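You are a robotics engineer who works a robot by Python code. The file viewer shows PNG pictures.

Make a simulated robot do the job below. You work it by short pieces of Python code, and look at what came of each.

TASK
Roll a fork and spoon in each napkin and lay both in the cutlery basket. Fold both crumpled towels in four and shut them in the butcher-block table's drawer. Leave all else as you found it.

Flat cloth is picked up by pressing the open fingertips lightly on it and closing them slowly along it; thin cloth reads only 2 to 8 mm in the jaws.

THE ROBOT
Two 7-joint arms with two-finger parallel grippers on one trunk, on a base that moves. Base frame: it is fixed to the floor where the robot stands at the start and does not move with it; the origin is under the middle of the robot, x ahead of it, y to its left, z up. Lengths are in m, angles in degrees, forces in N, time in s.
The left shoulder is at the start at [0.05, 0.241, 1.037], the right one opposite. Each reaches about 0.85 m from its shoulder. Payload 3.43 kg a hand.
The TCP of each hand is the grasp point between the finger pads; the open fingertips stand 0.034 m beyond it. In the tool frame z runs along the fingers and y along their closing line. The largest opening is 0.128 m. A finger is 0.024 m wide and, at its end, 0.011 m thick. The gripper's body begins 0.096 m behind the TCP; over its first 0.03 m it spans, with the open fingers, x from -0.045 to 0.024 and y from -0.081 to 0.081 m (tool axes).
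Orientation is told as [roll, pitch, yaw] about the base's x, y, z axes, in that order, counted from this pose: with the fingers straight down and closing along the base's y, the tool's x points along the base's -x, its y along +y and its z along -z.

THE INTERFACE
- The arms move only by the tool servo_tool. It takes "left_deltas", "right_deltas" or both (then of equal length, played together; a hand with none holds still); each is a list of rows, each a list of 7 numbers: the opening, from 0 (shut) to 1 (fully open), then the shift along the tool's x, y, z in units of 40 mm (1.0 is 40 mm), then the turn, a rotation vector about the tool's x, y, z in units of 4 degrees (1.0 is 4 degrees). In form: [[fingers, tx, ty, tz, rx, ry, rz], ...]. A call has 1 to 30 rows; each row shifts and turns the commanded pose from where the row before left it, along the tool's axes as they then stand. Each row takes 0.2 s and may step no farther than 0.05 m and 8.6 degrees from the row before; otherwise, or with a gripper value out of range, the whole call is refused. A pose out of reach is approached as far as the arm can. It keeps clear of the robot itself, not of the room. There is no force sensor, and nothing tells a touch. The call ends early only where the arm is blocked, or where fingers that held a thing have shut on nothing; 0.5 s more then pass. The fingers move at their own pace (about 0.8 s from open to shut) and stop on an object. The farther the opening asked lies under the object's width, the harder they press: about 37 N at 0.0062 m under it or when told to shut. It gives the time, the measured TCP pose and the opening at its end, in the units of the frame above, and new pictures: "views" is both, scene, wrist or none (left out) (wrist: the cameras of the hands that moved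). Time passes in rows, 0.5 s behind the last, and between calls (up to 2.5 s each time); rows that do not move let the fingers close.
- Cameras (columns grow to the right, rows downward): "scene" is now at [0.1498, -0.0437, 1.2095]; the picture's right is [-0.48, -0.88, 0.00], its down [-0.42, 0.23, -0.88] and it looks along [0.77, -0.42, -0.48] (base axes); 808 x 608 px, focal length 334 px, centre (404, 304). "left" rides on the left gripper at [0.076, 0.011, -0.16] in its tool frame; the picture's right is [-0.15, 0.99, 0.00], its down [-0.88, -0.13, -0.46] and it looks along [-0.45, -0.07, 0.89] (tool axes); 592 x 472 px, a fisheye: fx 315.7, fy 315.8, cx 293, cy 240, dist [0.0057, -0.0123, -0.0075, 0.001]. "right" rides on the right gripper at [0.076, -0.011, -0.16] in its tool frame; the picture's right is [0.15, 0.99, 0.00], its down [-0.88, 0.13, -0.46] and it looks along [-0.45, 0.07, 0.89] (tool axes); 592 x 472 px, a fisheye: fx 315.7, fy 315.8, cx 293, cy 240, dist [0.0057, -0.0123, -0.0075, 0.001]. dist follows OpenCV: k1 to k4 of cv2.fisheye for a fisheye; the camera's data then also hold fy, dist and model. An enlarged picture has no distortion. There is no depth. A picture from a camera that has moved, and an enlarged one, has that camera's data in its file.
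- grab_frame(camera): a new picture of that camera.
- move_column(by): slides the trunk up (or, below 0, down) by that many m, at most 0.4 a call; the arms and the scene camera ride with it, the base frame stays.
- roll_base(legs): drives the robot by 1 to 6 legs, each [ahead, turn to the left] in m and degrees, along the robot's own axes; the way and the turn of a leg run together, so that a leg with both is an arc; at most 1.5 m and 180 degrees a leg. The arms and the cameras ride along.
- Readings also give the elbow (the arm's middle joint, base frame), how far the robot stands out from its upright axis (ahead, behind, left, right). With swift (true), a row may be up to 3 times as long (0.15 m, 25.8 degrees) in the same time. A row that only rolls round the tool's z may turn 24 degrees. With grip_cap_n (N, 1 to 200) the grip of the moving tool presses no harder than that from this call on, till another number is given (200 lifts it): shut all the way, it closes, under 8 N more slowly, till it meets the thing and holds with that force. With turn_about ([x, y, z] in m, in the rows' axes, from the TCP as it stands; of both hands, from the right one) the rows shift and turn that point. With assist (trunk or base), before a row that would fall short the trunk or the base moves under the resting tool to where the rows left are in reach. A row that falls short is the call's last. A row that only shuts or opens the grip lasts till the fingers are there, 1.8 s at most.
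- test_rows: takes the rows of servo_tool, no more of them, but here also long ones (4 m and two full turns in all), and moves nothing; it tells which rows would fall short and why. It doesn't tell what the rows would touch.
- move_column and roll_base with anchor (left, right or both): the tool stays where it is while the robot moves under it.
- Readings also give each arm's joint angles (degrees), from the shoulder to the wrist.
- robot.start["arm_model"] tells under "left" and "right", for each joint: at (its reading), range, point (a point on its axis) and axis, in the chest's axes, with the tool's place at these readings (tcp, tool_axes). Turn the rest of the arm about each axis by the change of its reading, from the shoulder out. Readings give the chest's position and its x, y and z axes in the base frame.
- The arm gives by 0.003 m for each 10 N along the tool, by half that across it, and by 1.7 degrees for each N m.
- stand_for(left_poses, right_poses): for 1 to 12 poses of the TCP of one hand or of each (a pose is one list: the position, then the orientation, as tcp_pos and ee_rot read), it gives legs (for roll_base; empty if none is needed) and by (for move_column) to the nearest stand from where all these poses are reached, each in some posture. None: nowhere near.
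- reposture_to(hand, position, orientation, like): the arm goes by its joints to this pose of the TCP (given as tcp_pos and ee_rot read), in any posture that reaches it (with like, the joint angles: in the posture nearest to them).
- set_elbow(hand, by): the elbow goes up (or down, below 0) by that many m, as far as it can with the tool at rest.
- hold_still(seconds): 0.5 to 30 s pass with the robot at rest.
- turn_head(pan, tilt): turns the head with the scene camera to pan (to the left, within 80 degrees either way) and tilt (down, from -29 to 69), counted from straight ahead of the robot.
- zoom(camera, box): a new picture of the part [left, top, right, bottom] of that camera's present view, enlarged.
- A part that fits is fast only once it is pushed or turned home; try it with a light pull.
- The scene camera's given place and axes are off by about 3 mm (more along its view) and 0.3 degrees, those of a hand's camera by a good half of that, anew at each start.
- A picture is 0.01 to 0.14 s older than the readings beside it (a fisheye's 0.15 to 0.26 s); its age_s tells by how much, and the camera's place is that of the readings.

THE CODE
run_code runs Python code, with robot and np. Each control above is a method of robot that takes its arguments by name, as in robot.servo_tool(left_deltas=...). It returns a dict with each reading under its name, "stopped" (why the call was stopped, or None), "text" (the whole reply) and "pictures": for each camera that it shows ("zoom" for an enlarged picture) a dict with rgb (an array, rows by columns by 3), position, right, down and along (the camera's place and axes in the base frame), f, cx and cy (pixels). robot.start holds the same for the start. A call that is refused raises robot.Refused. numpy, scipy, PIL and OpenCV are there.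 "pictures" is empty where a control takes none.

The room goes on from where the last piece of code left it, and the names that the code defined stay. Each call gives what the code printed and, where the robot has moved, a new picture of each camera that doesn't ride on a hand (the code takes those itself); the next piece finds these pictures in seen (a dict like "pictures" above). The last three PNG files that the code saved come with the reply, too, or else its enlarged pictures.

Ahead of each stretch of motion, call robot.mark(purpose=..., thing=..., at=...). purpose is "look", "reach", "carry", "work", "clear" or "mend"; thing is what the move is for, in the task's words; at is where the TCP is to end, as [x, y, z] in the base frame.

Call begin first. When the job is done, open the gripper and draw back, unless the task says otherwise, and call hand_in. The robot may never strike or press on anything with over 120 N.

Request:
begin()

```text
The code runs in /workdir/runs/start0.
time_s: 0.0
left_tcp_pos: [0.4405, -0.0026, 1.024]
left_ee_rot: [0.0, 0.0, 0.0]
left_grip_width: 0.128
left_joint angles: [125.0, 7.5, -97.9, 74.0, 124.2, -96.9, 66.2]
left_elbow: [0.305, 0.2621, 1.213]
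right_tcp_pos: [0.3579, -0.3611, 0.9653]
right_ee_rot: [0.0, -0.1, 0.0]
right_grip_width: 0.128
right_joint angles: [-11.6, 117.7, 27.8, 113.3, -59.6, 91.6, -146.6]
right_elbow: [0.098, -0.511, 1.183]
trunk travel left (down, up): [-0.208, 0.193]
robot x, y, heading: [0.0008, -0.0007, 0.0]
stands out: [0.49, 0.28, 0.32, 0.58]
chest position: [0.0, -0.0, 1.0372]
chest axes: [[1.0, 0.0, 0.0], [0.0, 1.0, 0.0], [0.0, 0.0, 1.0]]
head pan, tilt: [-28.7, 28.8]
at 0 s; pictures: scene
```

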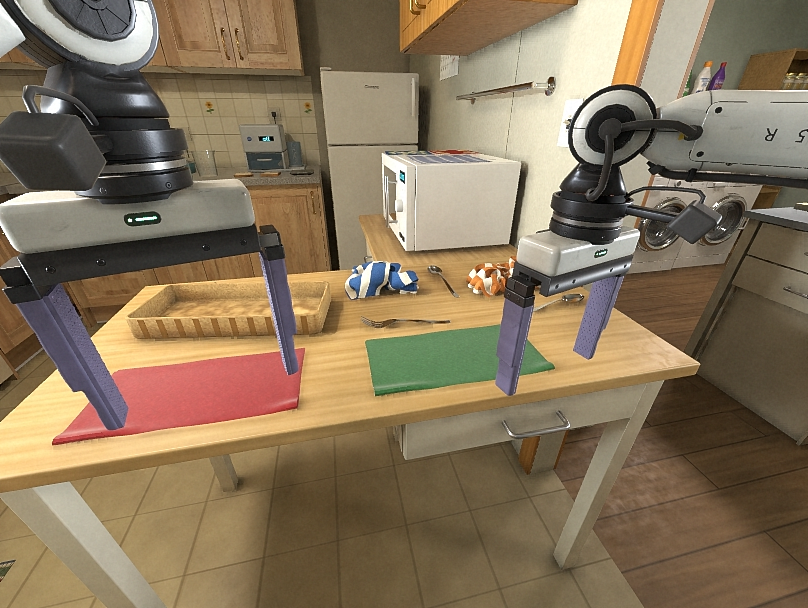

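```python
import numpy as np, json
from PIL import Image
s=robot.start
print(s.keys())
print(s['arm_model'])
for k,v in s['pictures'].items():
    print(k,{a:(b if a!='rgb' else b.shape) for a,b in v.items()})
def save(p,name): Image.fromarray(np.asarray(p['rgb']).astype(np.uint8)).save(name)
r=robot.grab_frame(camera='left'); save(r['pictures']['left'],'l.png'); print({a:(b if a!='rgb' else b.shape) for a,b in r['pictures']['left'].items()})
r=robot.grab_frame(camera='right'); save(r['pictures']['right'],'r.png')
r=robot.zoom(camera='scene',box=[320,230,620,410]); save(r['pictures']['zoom'],'z.png');print({a:(b if a!='rgb' else b.shape) for a,b in r['pictures']['zoom'].items()})
```

```text
dict_keys(['stopped', 'text', 'time_s', 'left_tcp_pos', 'left_ee_rot', 'left_grip_width', 'left_joint angles', 'left_elbow', 'right_tcp_pos', 'right_ee_rot', 'right_grip_width', 'right_joint angles', 'right_elbow', 'trunk travel left (down, up)', 'robot x, y, heading', 'stands out', 'chest position', 'chest axes', 'head pan, tilt', 'pictures', 'arm_model'])
{'left': {'at': [125.05, 7.47, -97.93, 73.96, 124.18, -96.89, 66.17], 'range': [[-66.0, 170.0], [-23.0, 147.0], [-147.0, 147.0], [2.0, 144.0], [-164.0, 164.0], [-115.0, 115.0], [-172.0, 172.0]], 'point': [[0.05, 0.1767, 0.0], [0.05, 0.2411, 0.0], [0.1255, 0.2532, 0.053], [0.3053, 0.2618, 0.1757], [0.3585, 0.1826, 0.1984], [0.4404, -0.0027, 0.2228], [0.4404, -0.0026, 0.1678]], 'axis': [[0.0, -1.0, 0.0], [-0.5742, 0.0, 0.8187], [-0.8117, -0.1299, -0.5694], [0.5541, 0.1369, -0.8212], [-0.4017, 0.9079, -0.1197], [-0.9145, -0.4047, -0.0002], [-0.0001, -0.0002, 1.0]], 'slides': [False, False, False, False, False, False, False], 'tcp': [0.4405, -0.0026, -0.0132], 'tool_axes': [[-1.0, -0.0007, -0.0001], [-0.0007, 1.0, 0.0002], [0.0001, 0.0002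, -1.0]]}, 'right': {'at': [-11.61, 117.67, 27.81, 113.34, -59.56, 91.56, -146.62], 'range': [[-66.0, 170.0], [-23.0, 147.0], [-147.0, 147.0], [2.0, 144.0], [-164.0, 164.0], [-115.0, 115.0], [-172.0, 172.0]], 'point': [[0.05, -0.1768, 0.0], [0.05, -0.2412, 0.0], [0.0587, -0.3235, 0.0423], [0.098, -0.5114, 0.1456], [0.1873, -0.4731, 0.1584], [0.3577, -0.361, 0.1641], [0.3577, -0.361, 0.1091]], 'axis': [[0.0, -1.0, 0.0], [-0.9795, 0.0, 0.2012], [0.0935, -0.8856, 0.4549], [-0.2993, 0.4108, 0.8612], [0.8348, 0.5498, 0.0279], [-0.55, 0.8352, -0.0012], [0.0012, -0.0007, -1.0]], 'slides': [False, False, False, False, False, False, False], 'tcp': [0.3579, -0.3611, -0.0719], 'tool_axes': [[-1.0, 0.0003, -0.0012], [0.0003, 1.0, -0.0007], [0.0012, -0.0007, -1.0]]}}
scene {'position': array([ 0.1498, -0.0437,  1.2095]), 'right': array([-0.4799, -0.8773,  0.    ]), 'down': array([-0.4231,  0.2315, -0.876 ]), 'along': array([ 0.7685, -0.4204, -0.4823]), 'f': 334.2, 'cx': 404.0, 'cy': 304.0, 'age_s': 0.042, 'rgb': (608, 808, 3)}
right {'position': array([ 0.282 , -0.3717,  1.1249]), 'right': array([-0.1461,  0.9893, -0.0015]), 'down': array([0.8795, 0.1306, 0.4577]), 'along': array([ 0.4529,  0.0655, -0.8891]), 'f': 315.7, 'cx': 293.0, 'cy': 240.0, 'fy': 315.8, 'dist': array([ 0.0057, -0.0123, -0.0075,  0.001 ]), 'model': 'fisheye', 'age_s': 0.182, 'rgb': (472, 592, 3)}
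left {'position': array([0.3659, 0.0095, 1.1832]), 'right': array([ 1.455e-01,  9.893e-01, -2.000e-04]), 'down': array([ 0.8802, -0.1293,  0.4566]), 'along': array([ 0.4518, -0.0667, -0.8897]), 'f': 315.7, 'cx': 293.0, 'cy': 240.0, 'fy': 315.8, 'dist': array([ 0.0057, -0.0123, -0.0075,  0.001 ]), 'model': 'fisheye', 'age_s': 0.169, 'rgb': (472, 592, 3)}
{'position': array([0.3659, 0.0095, 1.1832]), 'right': array([ 1.455e-01,  9.893e-01, -2.000e-04]), 'down': array([ 0.8802, -0.1293,  0.4566]), 'along': array([ 0.4518, -0.0667, -0.8897]), 'f': 315.7, 'cx': 293.0, 'cy': 240.0, 'fy': 315.8, 'dist': array([ 0.0057, -0.0123, -0.0075,  0.001 ]), 'model': 'fisheye', 'age_s': 0.169, 'rgb': (472, 592, 3)}
{'position': array([ 0.1498, -0.0437,  1.2095]), 'right': array([-0.4799, -0.8773,  0.    ]), 'down': array([-0.4231,  0.2315, -0.876 ]), 'along': array([ 0.7685, -0.4204, -0.4823]), 'f': 900.1, 'cx': 226.2, 'cy': 260.9, 'age_s': 0.042, 'rgb': (608, 808, 3)}
at 0 s; pictures: l.png, r.png, z.png
```

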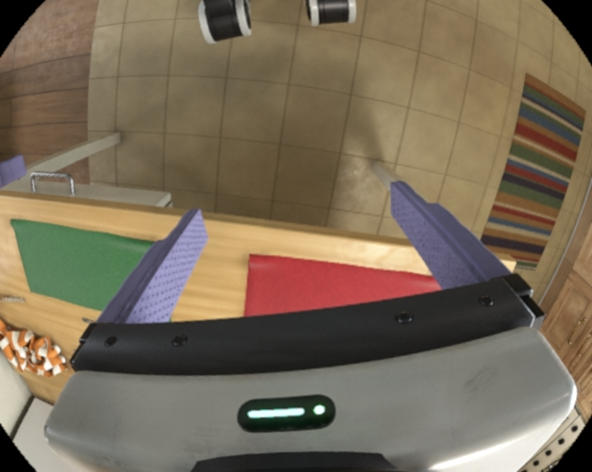

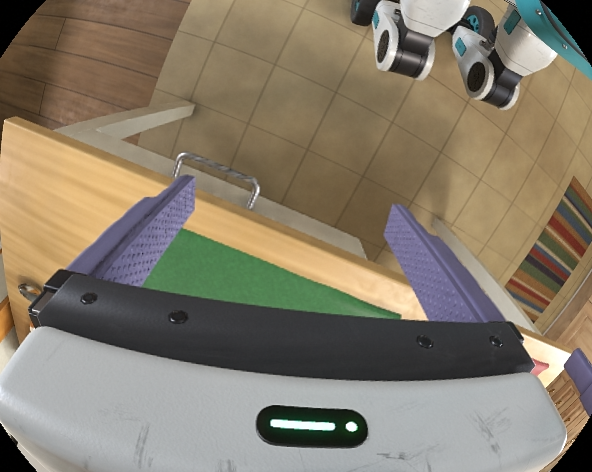

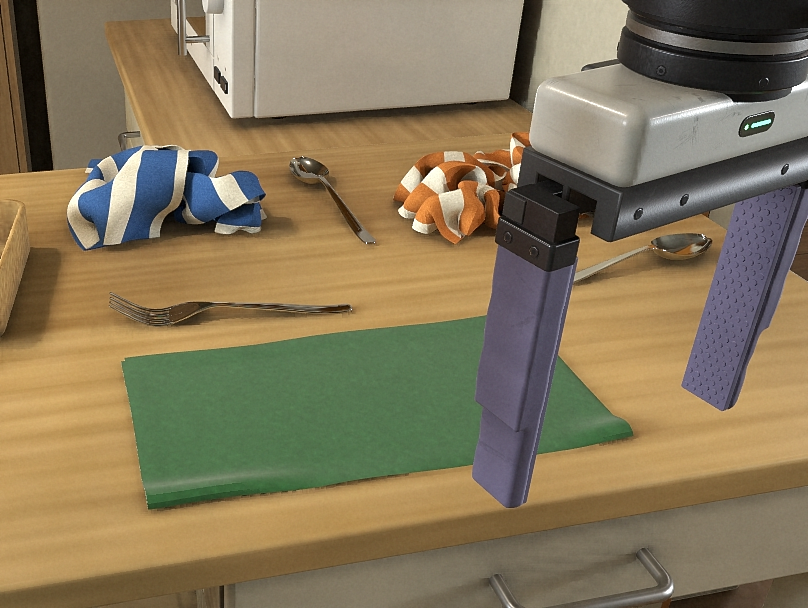

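```python
import cv2
from scipy.spatial.transform import Rotation as Rot
def ray(p,u,v):
    f=p['f']; fy=p.get('fy',f)
    x=(u-p['cx'])/f; y=(v-p['cy'])/fy
    if p.get('model')=='fisheye':
        td=np.hypot(x,y); k=p['dist']; t=td
        for i in range(20):
            t=td/(1+k[0]*t**2+k[1]*t**4+k[2]*t**6+k[3]*t**8)
        if td>1e-9: d=np.array([x/td*np.sin(t),y/td*np.sin(t),np.cos(t)])
        else: d=np.array([0,0,1.])
    else: d=np.array([x,y,1.])
    w=d[0]*np.array(p['right'])+d[1]*np.array(p['down'])+d[2]*np.array(p['along'])
    return np.array(p['position'],float), w/np.linalg.norm(w)
def proj(p,X):
    X=np.asarray(X,float); d=X-np.array(p['position'])
    x=d@np.array(p['right']); y=d@np.array(p['down']); z=d@np.array(p['along'])
    f=p['f']; fy=p.get('fy',f)
    if p.get('model')=='fisheye':
        r=np.hypot(x,y); t=np.arctan2(r,z); k=p['dist']
        td=t*(1+k[0]*t**2+k[1]*t**4+k[2]*t**6+k[3]*t**8)
        s=td/np.maximum(r,1e-9)
        return np.stack([p['cx']+f*x*s,p['cy']+fy*y*s],-1)
    zz=np.where(z>1e-3,z,1e-3)
    return np.stack([p['cx']+f*x/zz,p['cy']+fy*y/zz],-1)
def onz(p,u,v,z):
    o,d=ray(p,u,v); return o+d*(z-o[2])/d[2]
def tri(obs):
    A=np.zeros((3,3));b=np.zeros(3);R=[]
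    for p,u,v in obs:
        o,d=ray(p,u,v); M=np.eye(3)-np.outer(d,d); A+=M;b+=M@o;R.append((o,M))
    X=np.linalg.solve(A,b)
    return X.round(4),[round(float(np.linalg.norm(M@(X-o))),4) for o,M in R]
def zoom(cam,box,name=None):
    p=robot.zoom(camera=cam,box=[int(b) for b in box])['pictures']['zoom']
    if name: save(p,name)
    return p
def grab(cam,name=None):
    p=robot.grab_frame(camera=cam)['pictures'][cam]
    if name: save(p,name)
    return p
S0=s['pictures']['scene'];L0=s['pictures']['left'];R0=s['pictures']['right']
zA=zoom('scene',[0,250,340,500],'a.png')
zB=zoom('scene',[440,250,720,460],'b.png')
zC=zoom('scene',[360,360,680,600],'c.png')
```

```text
at 0 s; pictures: a.png, b.png, c.png
```

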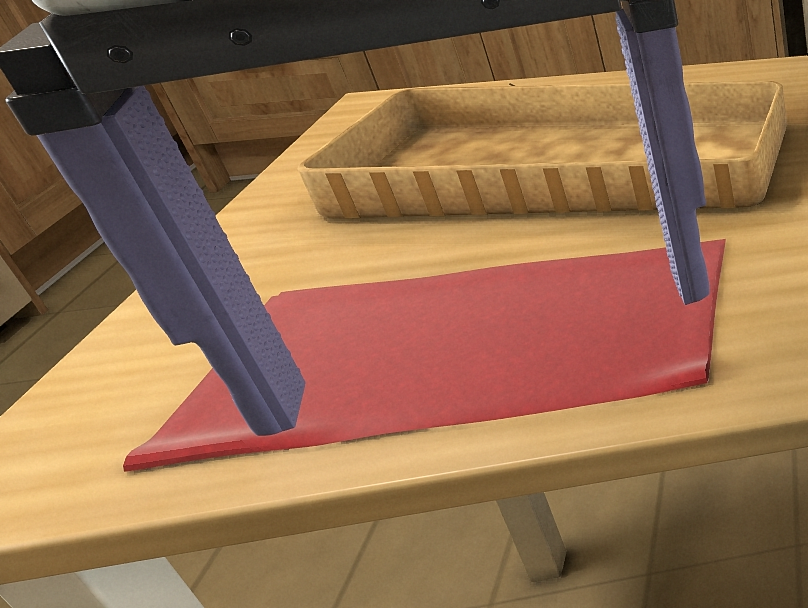

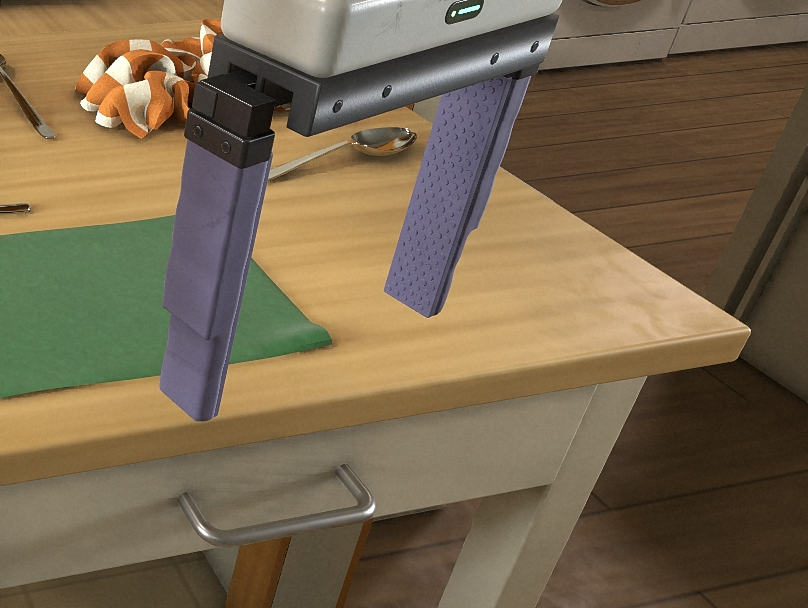

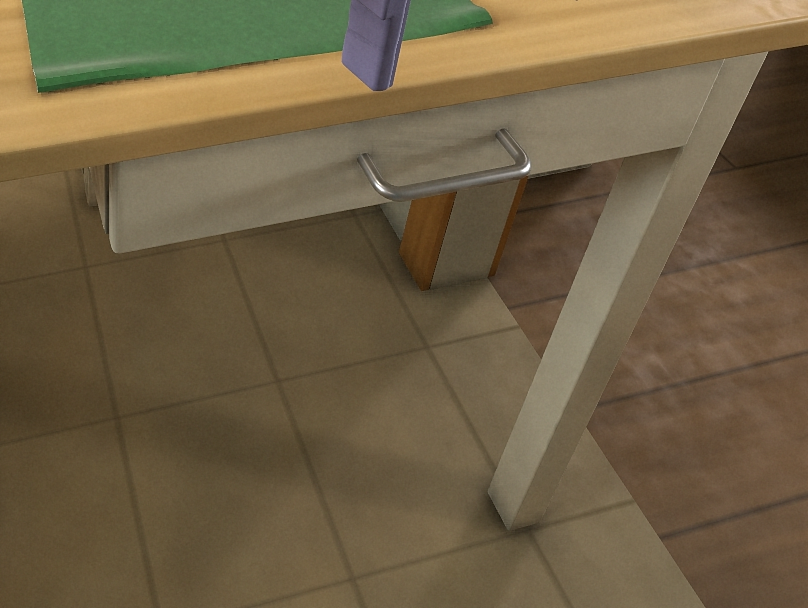

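```python
print('red NR',tri([(zA,709,382),(L0,249,254)]))
print('green NR',tri([(zB,331,344),(L0,11,220)]))
print('green NL',tri([(zC,38,91),(R0,401,316)]))
print('table NR',tri([(zB,750,329),(R0,5,121)]))
print('handle L',tri([(zC,395,196),(R0,259,180),(L0,72,175)]))
print('handle R',tri([(zC,526,170),(R0,180,154),(L0,33,173)]))
zl=zoom('left',[0,150,280,380],'a.png')
zr=zoom('right',[0,90,300,330],'b.png')
zr2=zoom('right',[250,200,592,472],'c.png')
```

```text
red NR (array([ 0.5685, -0.0814,  0.8091]), [0.0, 0.0])
green NR (array([ 0.4437, -0.526 ,  0.8013]), [0.0002, 0.0002])
green NL (array([ 0.5231, -0.194 ,  0.8237]), [0.0019, 0.0019])
table NR (array([ 0.3185, -0.7632,  0.8106]), [0.002, 0.002])
handle L (array([ 0.4089, -0.4028,  0.7199]), [0.0069, 0.0041, 0.0062])
handle R (array([ 0.3831, -0.5147,  0.7123]), [0.0023, 0.001, 0.0016])
at 0 s; pictures: a.png, b.png, c.png
```

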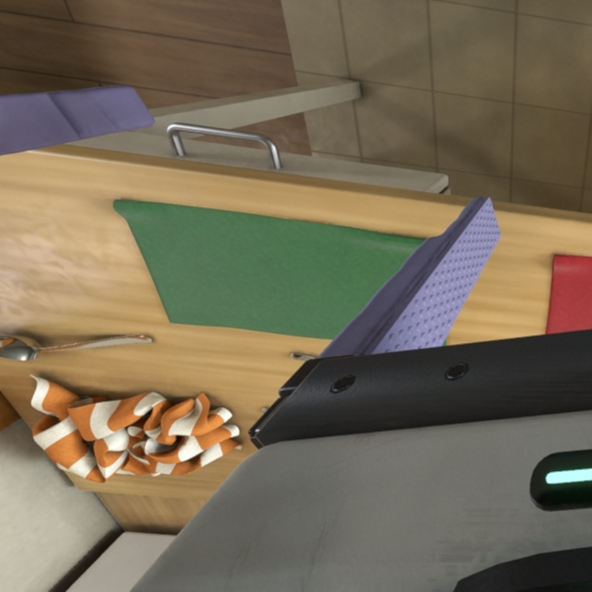

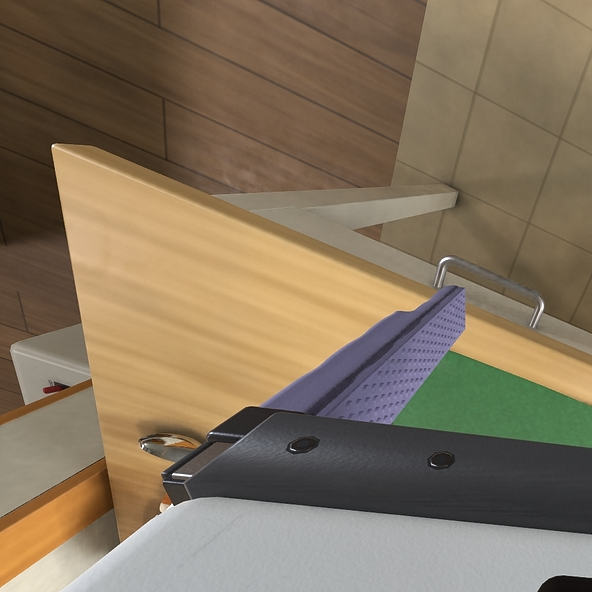

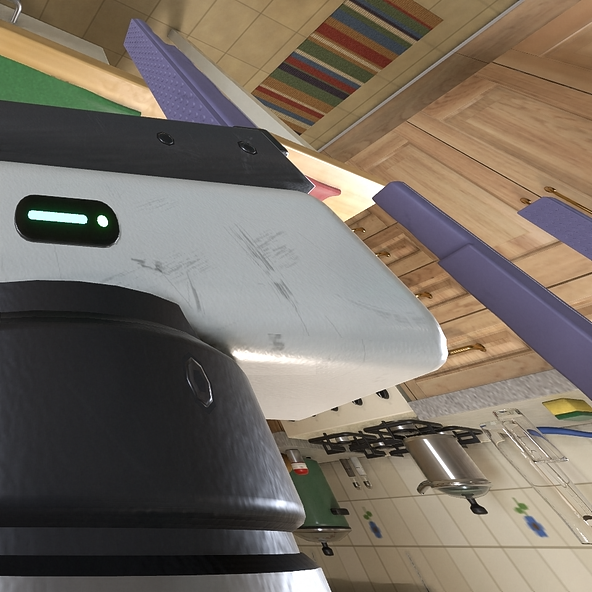

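```python
print('table NR',tri([(zB,749,329),(zr,54,146)]))
print('green NR',tri([(zB,331,344),(zl,114,203)]))
print('red NR',tri([(zA,709,382),(zl,554,255)]))
print('handle L root',tri([(zC,362,157),(zl,279,168),(zr,532,326)]))
print('handle R root',tri([(zC,502,134),(zl,181,154),(zr,439,286)]))
print('spoon tip',tri([(zB,416,137),(zr,138,441)]))
ZT=0.806
for n,(u,v) in dict(NR=(699,363),FL=(145,286),L=(0,423),N=(0,478),N2=(400,413),R2=(610,305)).items(): print(n,onz(S0,u,v,ZT).round(3))
```

```text
table NR (array([ 0.3187, -0.7653,  0.8096]), [0.0012, 0.0012])
green NR (array([ 0.4447, -0.5277,  0.801 ]), [0.0008, 0.0008])
red NR (array([ 0.572 , -0.0817,  0.8056]), [0.0001, 0.0001])
handle L root (array([ 0.4466, -0.4109,  0.7205]), [0.0039, 0.003, 0.002])
handle R root (array([ 0.4132, -0.5187,  0.7203]), [0.0048, 0.0029, 0.0025])
spoon tip (array([ 0.5813, -0.7851,  0.8285]), [0.0041, 0.0041])
NR [ 0.321 -0.775  0.806]
FL [1.228 0.185 0.806]
L [0.758 0.323 0.806]
N [0.635 0.283 0.806]
N2 [ 0.484 -0.219  0.806]
R2 [ 0.542 -0.843  0.806]
at 0 s; pictures: none, as the robot has not moved
```

```python
TH=np.radians(-16.5)
A_=np.array([np.cos(TH),np.sin(TH),0]);L_=np.array([-np.sin(TH),np.cos(TH),0])
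def T2B(a,l,z=0): return a*A_+l*L_+np.array([0,0,z])
def B2T(X): X=np.asarray(X); return np.array([X@A_,X@L_,X[2]])
def ortho(ps,a0,a1,l0,l1,z=None,res=0.001,name=None,grid=0.05):
    # picture: up = table ahead, left = table left
    if z is None: z=ZT
    if isinstance(ps,dict): ps=[ps]
    aa=np.arange(a1,a0,-res); ll=np.arange(l1,l0,-res)
    Aa,Ll=np.meshgrid(aa,ll,indexing='ij')
    X=Aa[...,None]*A_+Ll[...,None]*L_+np.array([0,0,z])
    out=np.zeros(X.shape,np.uint8)
    for p in ps:
        uv=proj(p,X).astype(np.float32); H,W=p['rgb'].shape[:2]
        im=cv2.remap(np.ascontiguousarray(p['rgb']),uv[...,0],uv[...,1],cv2.INTER_CUBIC)
        m=(uv[...,0]>=0)&(uv[...,0]<W-1)&(uv[...,1]>=0)&(uv[...,1]<H-1)
        out[m]=im[m]
    if grid:
        ov=out.copy()
        for a in np.arange(np.ceil(a0/grid-1e-6)*grid,a1,grid):
            y=int(round((a1-a)/res)); cv2.line(ov,(0,y),(out.shape[1],y),(255,255,255),1)
        for l in np.arange(np.ceil(l0/grid-1e-6)*grid,l1,grid):
            x=int(round((l1-l)/res)); cv2.line(ov,(x,0),(x,out.shape[0]),(255,255,255),1)
        out=cv2.addWeighted(out,0.75,ov,0.25,0)
        for a in np.arange(np.ceil(a0/grid-1e-6)*grid,a1,grid):
            y=int(round((a1-a)/res)); cv2.putText(out,'%.2f'%a,(0,y+4),0,0.38,(0,255,255),1,cv2.LINE_AA)
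        for l in np.arange(np.ceil(l0/grid-1e-6)*grid,l1,grid):
            x=int(round((l1-l)/res)); cv2.putText(out,'%.2f'%l,(x-16,10),0,0.36,(0,255,255),1,cv2.LINE_AA)
    if name: Image.fromarray(out).save(name)
    return out
zD=zoom('scene',[320,230,620,410])
o=ortho([S0,zA,zD,zB],0.42,1.3,-0.75,0.62,res=0.00115,name='a.png',grid=0.1)
```

```text
at 0 s; pictures: a.png
```

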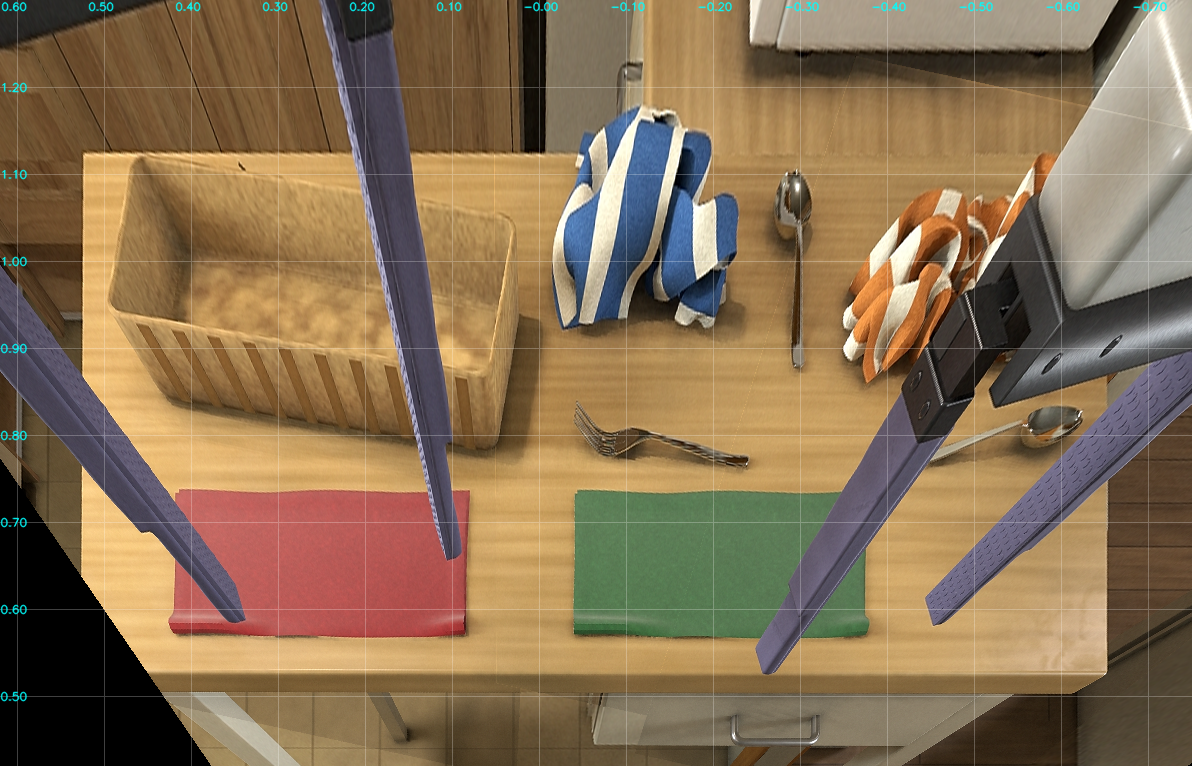

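```python
z1=zoom('scene',[120,250,270,350],'a.png')
z2=zoom('scene',[320,140,540,305],'b.png')
z3=zoom('right',[320,0,592,220],'c.png')
print(onz(R0,410,60,0.1),onz(R0,490,90,0.1),onz(L0,225,35,0.1),onz(L0,330,20,0.1))
print(tri([(R0,405,55),(L0,225,22)]),tri([(R0,490,85),(L0,330,10)]))
```

```text
[ 0.10419708 -0.01879212  0.1       ] [0.10881242 0.30834448 0.1       ] [ 0.13298041 -0.18287082  0.1       ] [0.13691208 0.16464908 0.1       ]
(array([ 0.1494, -0.1285,  0.3722]), [0.0067, 0.0067]) (array([0.1498, 0.1345, 0.3522]), [0.012, 0.012])
at 0 s; pictures: a.png, b.png, c.png
```

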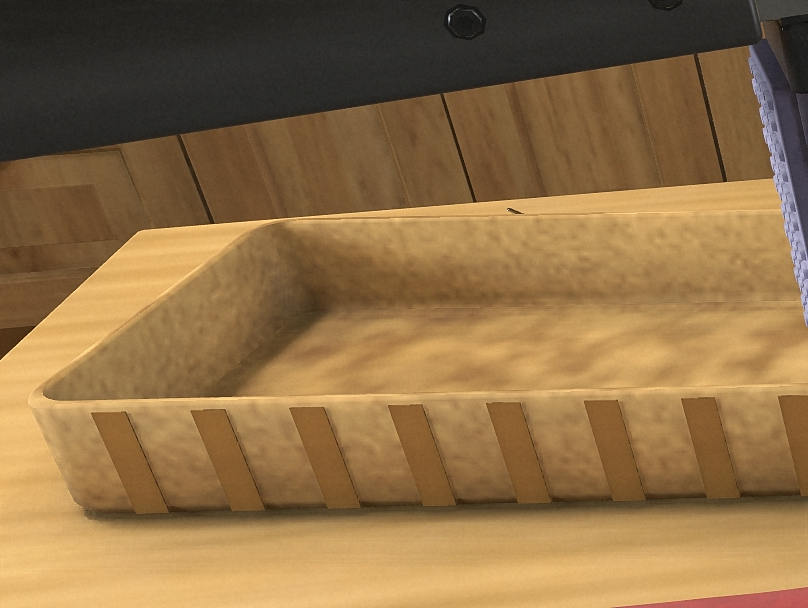

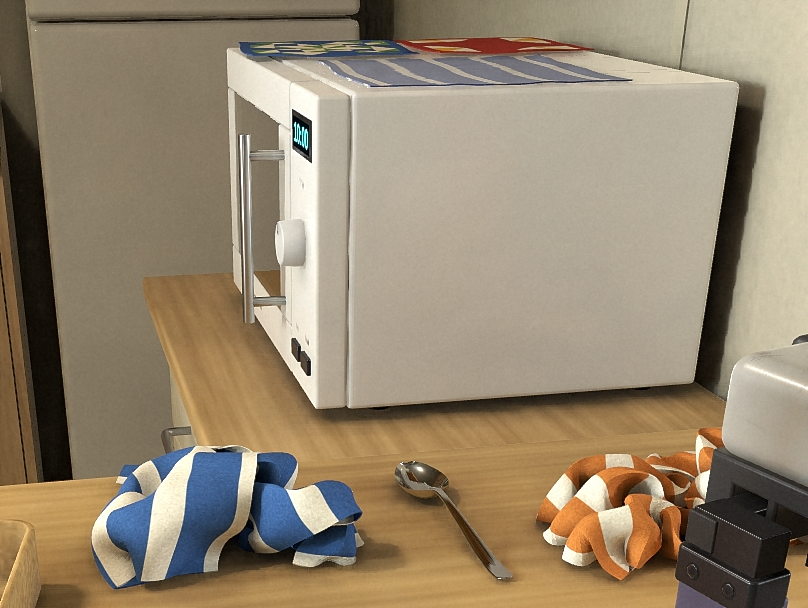

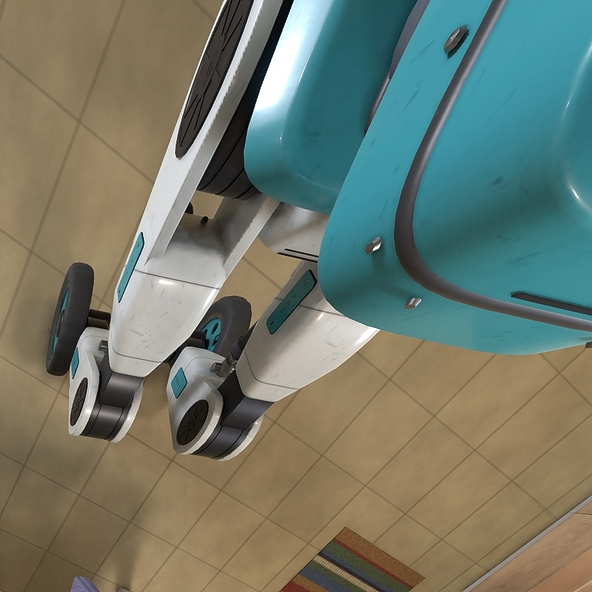

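```python
z1=zoom('scene',[345,325,445,400],'a.png')
z2=zoom('scene',[40,360,160,450],'b.png')
z3=zoom('scene',[350,290,460,340],'c.png')
```

```text
at 0 s; pictures: a.png, b.png, c.png
```

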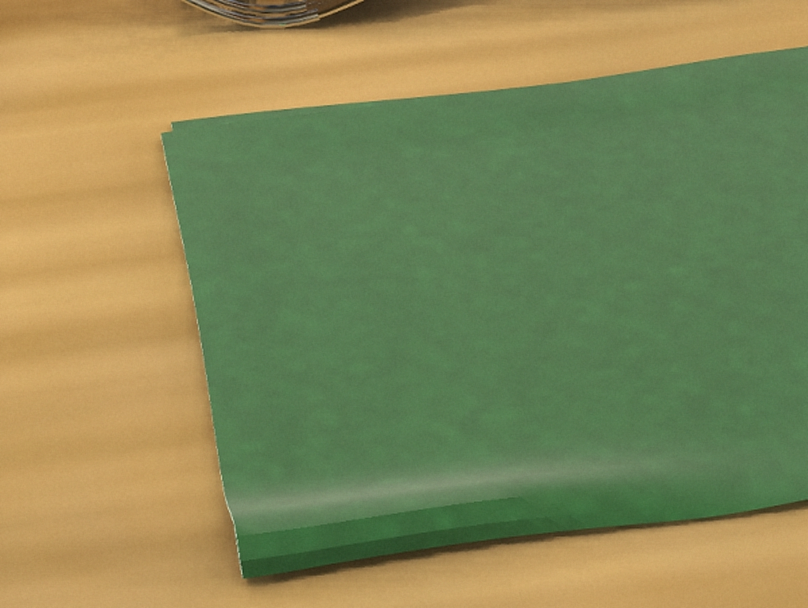

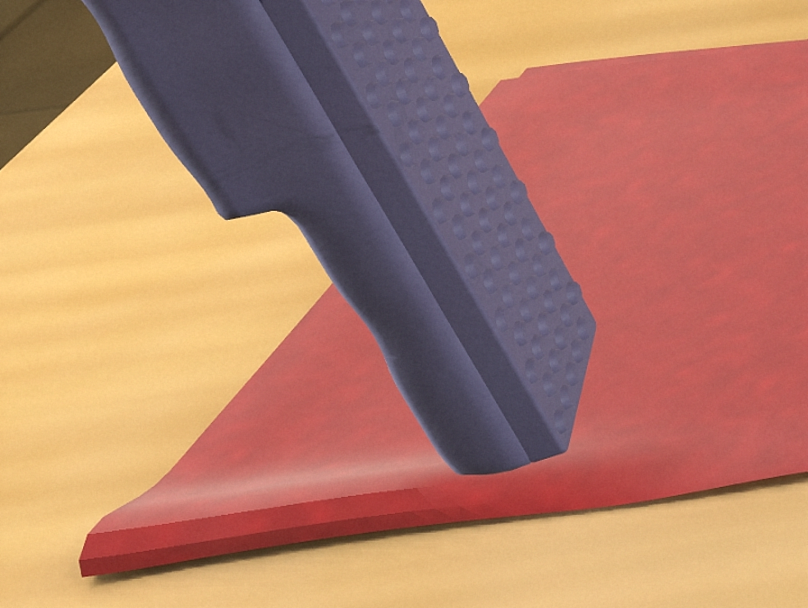

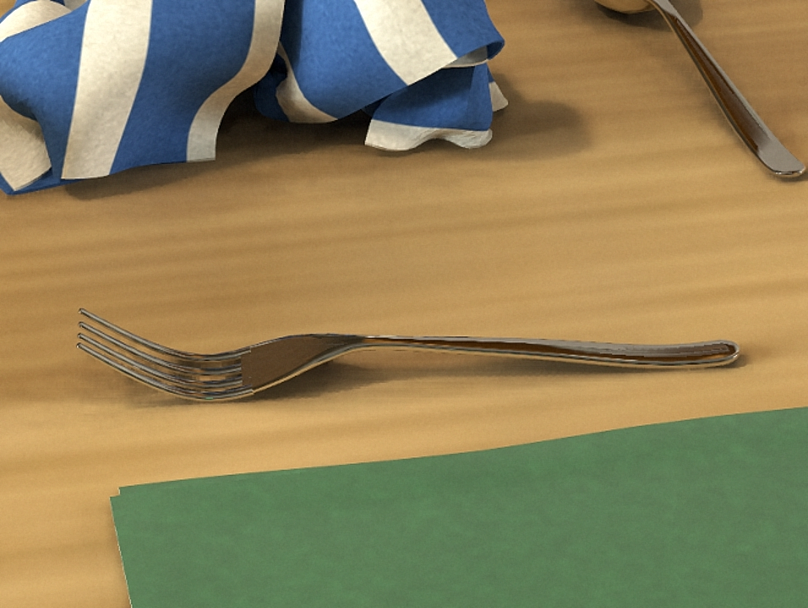

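```python
z3=zoom('right',[320,0,592,220])
for (u,v) in [(325,290),(350,318),(450,345),(540,352),(255,190),(300,208),(100,440),(215,460)]:
    o,d=ray(z3,u,v)
    print((u,v),[ (o+d*(y-o[1])/d[1]).round(3).tolist() for y in (-0.15,-0.08,0,0.08)])
print(robot.stand_for(left_poses=[list(T2B(1.05,0.25,0.84))+[0,0,-16.5],list(T2B(0.6,0.33,0.84))+[0,0,73.5]],right_poses=[list(T2B(0.79,-0.5,0.84))+[0,0,73.5]]))
```

```text
(325, 290) [[0.14, -0.15, 0.845], [0.095, -0.08, 0.756], [0.044, 0.0, 0.655], [-0.007, 0.08, 0.554]]
(350, 318) [[0.165, -0.15, 0.876], [0.128, -0.08, 0.797], [0.086, 0.0, 0.708], [0.044, 0.08, 0.618]]
(450, 345) [[0.196, -0.15, 0.939], [0.169, -0.08, 0.88], [0.139, -0.0, 0.813], [0.108, 0.08, 0.746]]
(540, 352) [[0.208, -0.15, 0.971], [0.185, -0.08, 0.923], [0.158, 0.0, 0.868], [0.131, 0.08, 0.812]]
(255, 190) [[0.017, -0.15, 0.703], [-0.067, -0.08, 0.57], [-0.163, 0.0, 0.418], [-0.259, 0.08, 0.265]]
(300, 208) [[0.068, -0.15, 0.78], [0.001, -0.08, 0.671], [-0.077, 0.0, 0.546], [-0.154, 0.08, 0.422]]
(100, 440) [[0.208, -0.15, 0.478], [0.185, -0.08, 0.274], [0.158, 0.0, 0.041], [0.131, 0.08, -0.192]]
(215, 460) [[0.246, -0.15, 0.814], [0.235, -0.08, 0.716], [0.222, 0.0, 0.604], [0.209, 0.08, 0.492]]
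{'stopped': None, 'text': 'legs: None\nby: None', 'legs': None, 'by': None, 'pictures': {}}
at 0 s; pictures: scene, 018_zoom.png
```

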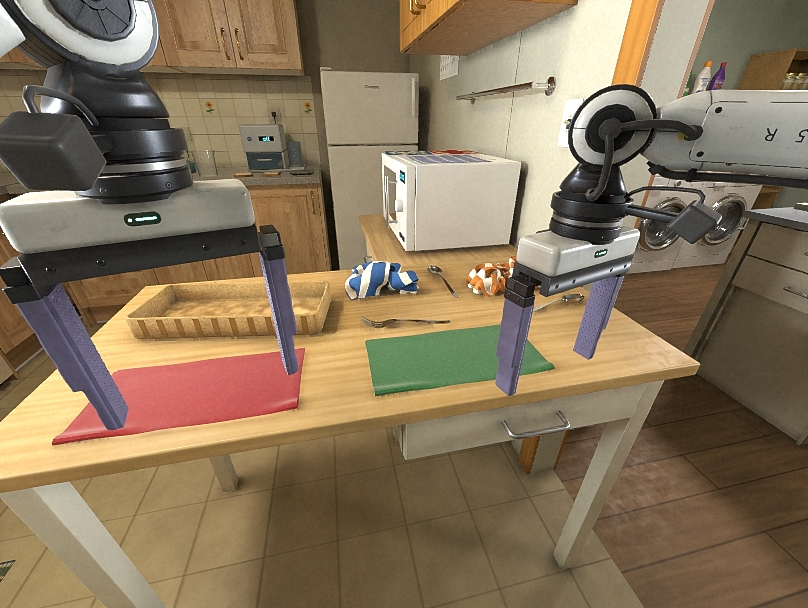

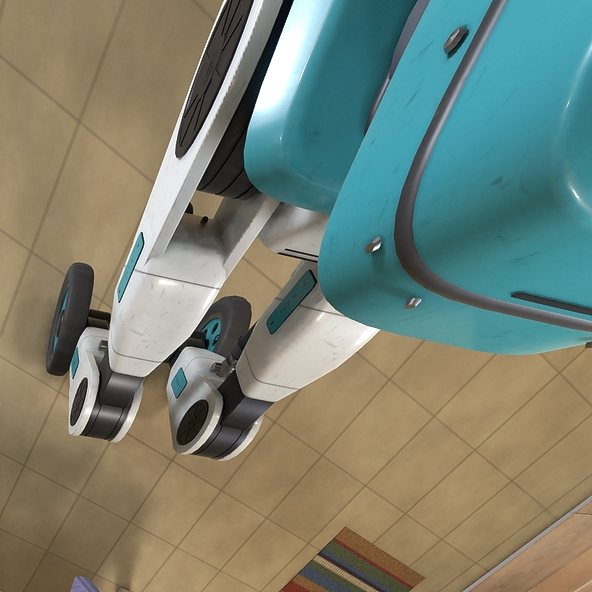

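```python
from scipy.optimize import least_squares
AM=s['arm_model']
RREF=np.diag([-1.,1,-1])
def rpy2R(e): return Rot.from_euler('xyz',e,degrees=True).as_matrix()@RREF
def R2rpy(R): return Rot.from_matrix(R@RREF.T).as_euler('xyz',degrees=True)
def rodr(ax,t):
    K=np.array([[0,-ax[2],ax[1]],[ax[2],0,-ax[0]],[-ax[1],ax[0],0]]); return np.eye(3)+np.sin(t)*K+(1-np.cos(t))*K@K
MOD={}
for h in ('left','right'):
    m=AM[h]; ax=np.array(m['axis']); ax/=np.linalg.norm(ax,axis=1)[:,None]
    R0_=Rot.from_matrix(np.array(m['tool_axes']).T).as_matrix()
    MOD[h]=dict(at=np.array(m['at']),rg=np.array(m['range']),pt=np.array(m['point']),ax=ax,tcp=np.array(m['tcp']),R=R0_)
def fk(h,q,full=False):
    m=MOD[h];R=np.eye(3);t=np.zeros(3);pts=[];axs=[]
    for i in range(7):
        pts.append(R@m['pt'][i]+t);axs.append(R@m['ax'][i])
        Ri=rodr(m['ax'][i],np.radians(q[i]-m['at'][i])); ti=m['pt'][i]-Ri@m['pt'][i]
        t=R@ti+t;R=R@Ri
    p=R@m['tcp']+t
    return (p,R@m['R'],np.array(pts),np.array(axs)) if full else (p,R@m['R'])
def ik(h,p,R,q0,it=60,center=0.02):
    m=MOD[h];q=np.array(q0,float);lo,hi=m['rg'][:,0]+2,m['rg'][:,1]-2;mid=(lo+hi)/2;hw=(hi-lo)/2
    for k in range(it):
        pp,RR,pts,axs=fk(h,q,True)
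        e=np.r_[p-pp,0.3*Rot.from_matrix(R@RR.T).as_rotvec()]
        J=np.vstack([np.cross(axs,pp-pts).T,0.3*axs.T])
        Jp=J.T@np.linalg.inv(J@J.T+2e-4*np.eye(6))
        x=(q-mid)/hw
        dq=Jp@e+(np.eye(7)-Jp@J)@(-center*8*x**5)*(k<it-8)
        n=np.abs(dq).max(); 
        if n>0.3: dq*=0.3/n
        q=np.clip(q+np.degrees(dq),lo,hi)
    pp,RR=fk(h,q)
    return q,np.linalg.norm(p-pp),np.degrees(Rot.from_matrix(R@RR.T).magnitude())
for h in MOD:
    print(h,[np.round(x,3).tolist() for x in fk(h,np.zeros(7),True)])
```

```text
left [[0.05, 0.241, -0.846], [[-1.0, -0.0, 0.0], [-0.0, 1.0, -0.0], [-0.0, -0.0, -1.0]], [[0.05, 0.177, 0.0], [0.05, 0.241, 0.0], [0.05, 0.241, -0.093], [0.07, 0.241, -0.31], [0.05, 0.241, -0.406], [0.05, 0.241, -0.61], [0.05, 0.241, -0.665]], [[0.0, -1.0, 0.0], [1.0, 0.0, -0.0], [0.0, 0.0, 1.0], [-0.0, -1.0, 0.0], [-0.0, 0.0, 1.0], [0.0, -1.0, 0.0], [-0.0, 0.0, 1.0]]]
right [[0.05, -0.241, -0.846], [[-1.0, -0.0, 0.0], [-0.0, 1.0, -0.0], [-0.0, -0.0, -1.0]], [[0.05, -0.177, 0.0], [0.05, -0.241, 0.0], [0.05, -0.241, -0.093], [0.07, -0.241, -0.31], [0.05, -0.241, -0.406], [0.05, -0.241, -0.61], [0.05, -0.241, -0.665]], [[0.0, -1.0, 0.0], [-1.0, 0.0, -0.0], [0.0, -0.0, -1.0], [0.0, -1.0, 0.0], [0.0, -0.0, -1.0], [0.0, -1.0, 0.0], [0.0, -0.0, -1.0]]]
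at 0 s; pictures: none, as the robot has not moved
```

```python
from scipy.interpolate import PchipInterpolator, CubicHermiteSpline
RT=Rot.from_euler('z',TH).as_matrix()
ST=dict(robot.start)
def upd(r):
    for k,v in r.items():
        if k not in('pictures','text'): ST[k]=v
    if r.get('stopped'): print('STOPPED:',r['stopped'])
    return r
def Rof(yaw,pit=0,rol=0):
    return RT@(Rot.from_euler('y',pit,degrees=True)*Rot.from_euler('x',rol,degrees=True)*Rot.from_euler('z',yaw,degrees=True)).as_matrix()@RREF
TIP=0.034
def P2pose(w):
    # w = a,l,z (middle between the fingertips, table axes), yaw,pitch,roll, opening in m
    R=Rof(*w[3:6]); return RT@np.array(w[:3])-TIP*R[:,2],R
def meas(h):
    return np.array(ST[h+'_tcp_pos']),rpy2R(ST[h+'_ee_rot'])
def pose2P(p,R,g):
    t=RT.T@(p+TIP*R[:,2]); e=Rot.from_matrix(RT.T@R@RREF.T).as_euler('zxy',degrees=True)
    return np.array([*t,e[0],e[2],e[1],g])
def cur(h): return pose2P(*meas(h),ST[h+'_grip_width'])
def stat():
    for h in('left','right'): print(h,cur(h).round(4).tolist(),ST[h+'_joint angles'])
    x,y,hd=ST['robot x, y, heading']; print('base',B2T([x,y,0])[:2].round(3),round(hd-np.degrees(TH),1),'chest z',ST['chest position'][2],'t',ST['time_s'],'out',ST['stands out'])
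GC={'left':0.128,'right':0.128}
def mark(purpose,thing,w):
    robot.mark(purpose=purpose,thing=thing,at=[round(float(x),3) for x in P2pose(list(w)+[0]*(7-len(w)))[0]])
stat()
mark('reach','spoon',[0.79,-0.5,0.95])
upd(robot.move_column(by=0.13))
r=upd(robot.roll_base(legs=[[0.27,-16.5]]))
stat()
S1=r['pictures']['scene']
```

```text
left [0.4231, 0.1226, 0.99, 16.5, 0.0, 0.0, 0.128] [125.0, 7.5, -97.9, 74.0, 124.2, -96.9, 66.2]
right [0.4458, -0.2446, 0.9313, 16.5, -0.0959, 0.0284, 0.128] [-11.6, 117.7, 27.8, 113.3, -59.6, 91.6, -146.6]
base [ 0.001 -0.   ] 16.5 chest z 1.0372 t 0.0 out [0.49, 0.28, 0.32, 0.58]
left [0.7038, 0.0278, 1.1193, -0.7, 0.0, 0.0, 0.128] [125.1, 7.4, -97.9, 73.8, 124.2, -97.0, 66.1]
right [0.6166, -0.3296, 1.061, -0.8, -0.1, -0.0014, 0.128] [-11.5, 117.7, 27.8, 113.2, -59.5, 91.7, -146.7]
base [0.259 0.036] -0.8 chest z 1.1663 t 4.4 out [0.49, 0.28, 0.32, 0.58]
at 4 s; pictures: scene
```

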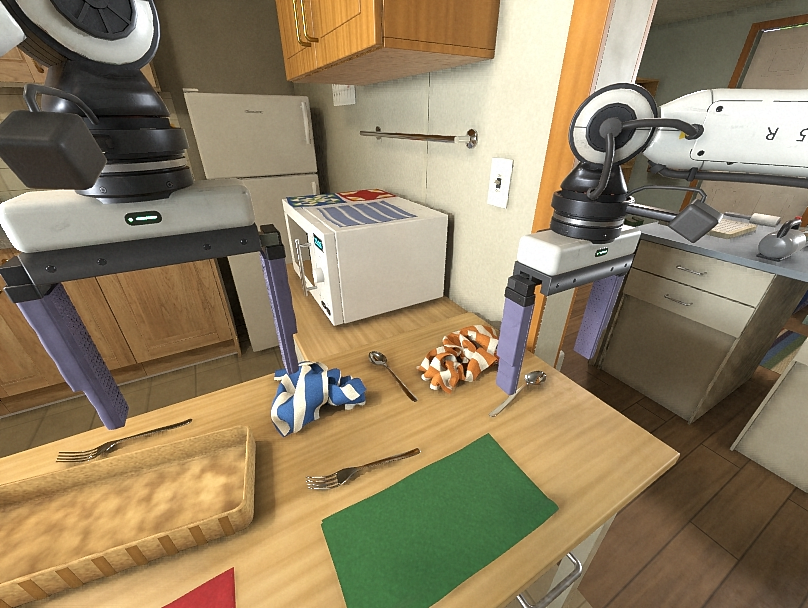

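```python
zs1=zoom('scene',[350,335,440,410]); zs2=zoom('scene',[470,355,565,425]); zf1=zoom('scene',[295,425,430,510]); zf2=zoom('scene',[45,395,205,480])
def montage(ims,name,cols=2,scale=1.0):
    ims=[np.asarray(i['rgb'] if isinstance(i,dict) else i) for i in ims]
    H=max(i.shape[0] for i in ims);W=max(i.shape[1] for i in ims);rows=(len(ims)+cols-1)//cols
    out=np.zeros((H*rows,W*cols,3),np.uint8)
    for k,i in enumerate(ims): out[(k//cols)*H:(k//cols)*H+i.shape[0],(k%cols)*W:(k%cols)*W+i.shape[1]]=i
    if scale!=1: out=cv2.resize(out,None,fx=scale,fy=scale,interpolation=cv2.INTER_AREA)
    Image.fromarray(out).save(name)
montage([zs1,zs2,zf1,zf2],'a.png')
L1=grab('left');R1=grab('right'); montage([L1,R1],'b.png')
mark('look','table',cur('left'))
r=upd(robot.turn_head(pan=-3,tilt=50)); S2=r['pictures']['scene']
o=ortho([S2],0.48,1.2,-0.72,0.58,res=0.001,name='c.png',grid=0.1)
```

```text
at 6 s; pictures: scene, a.png, b.png, c.png
```

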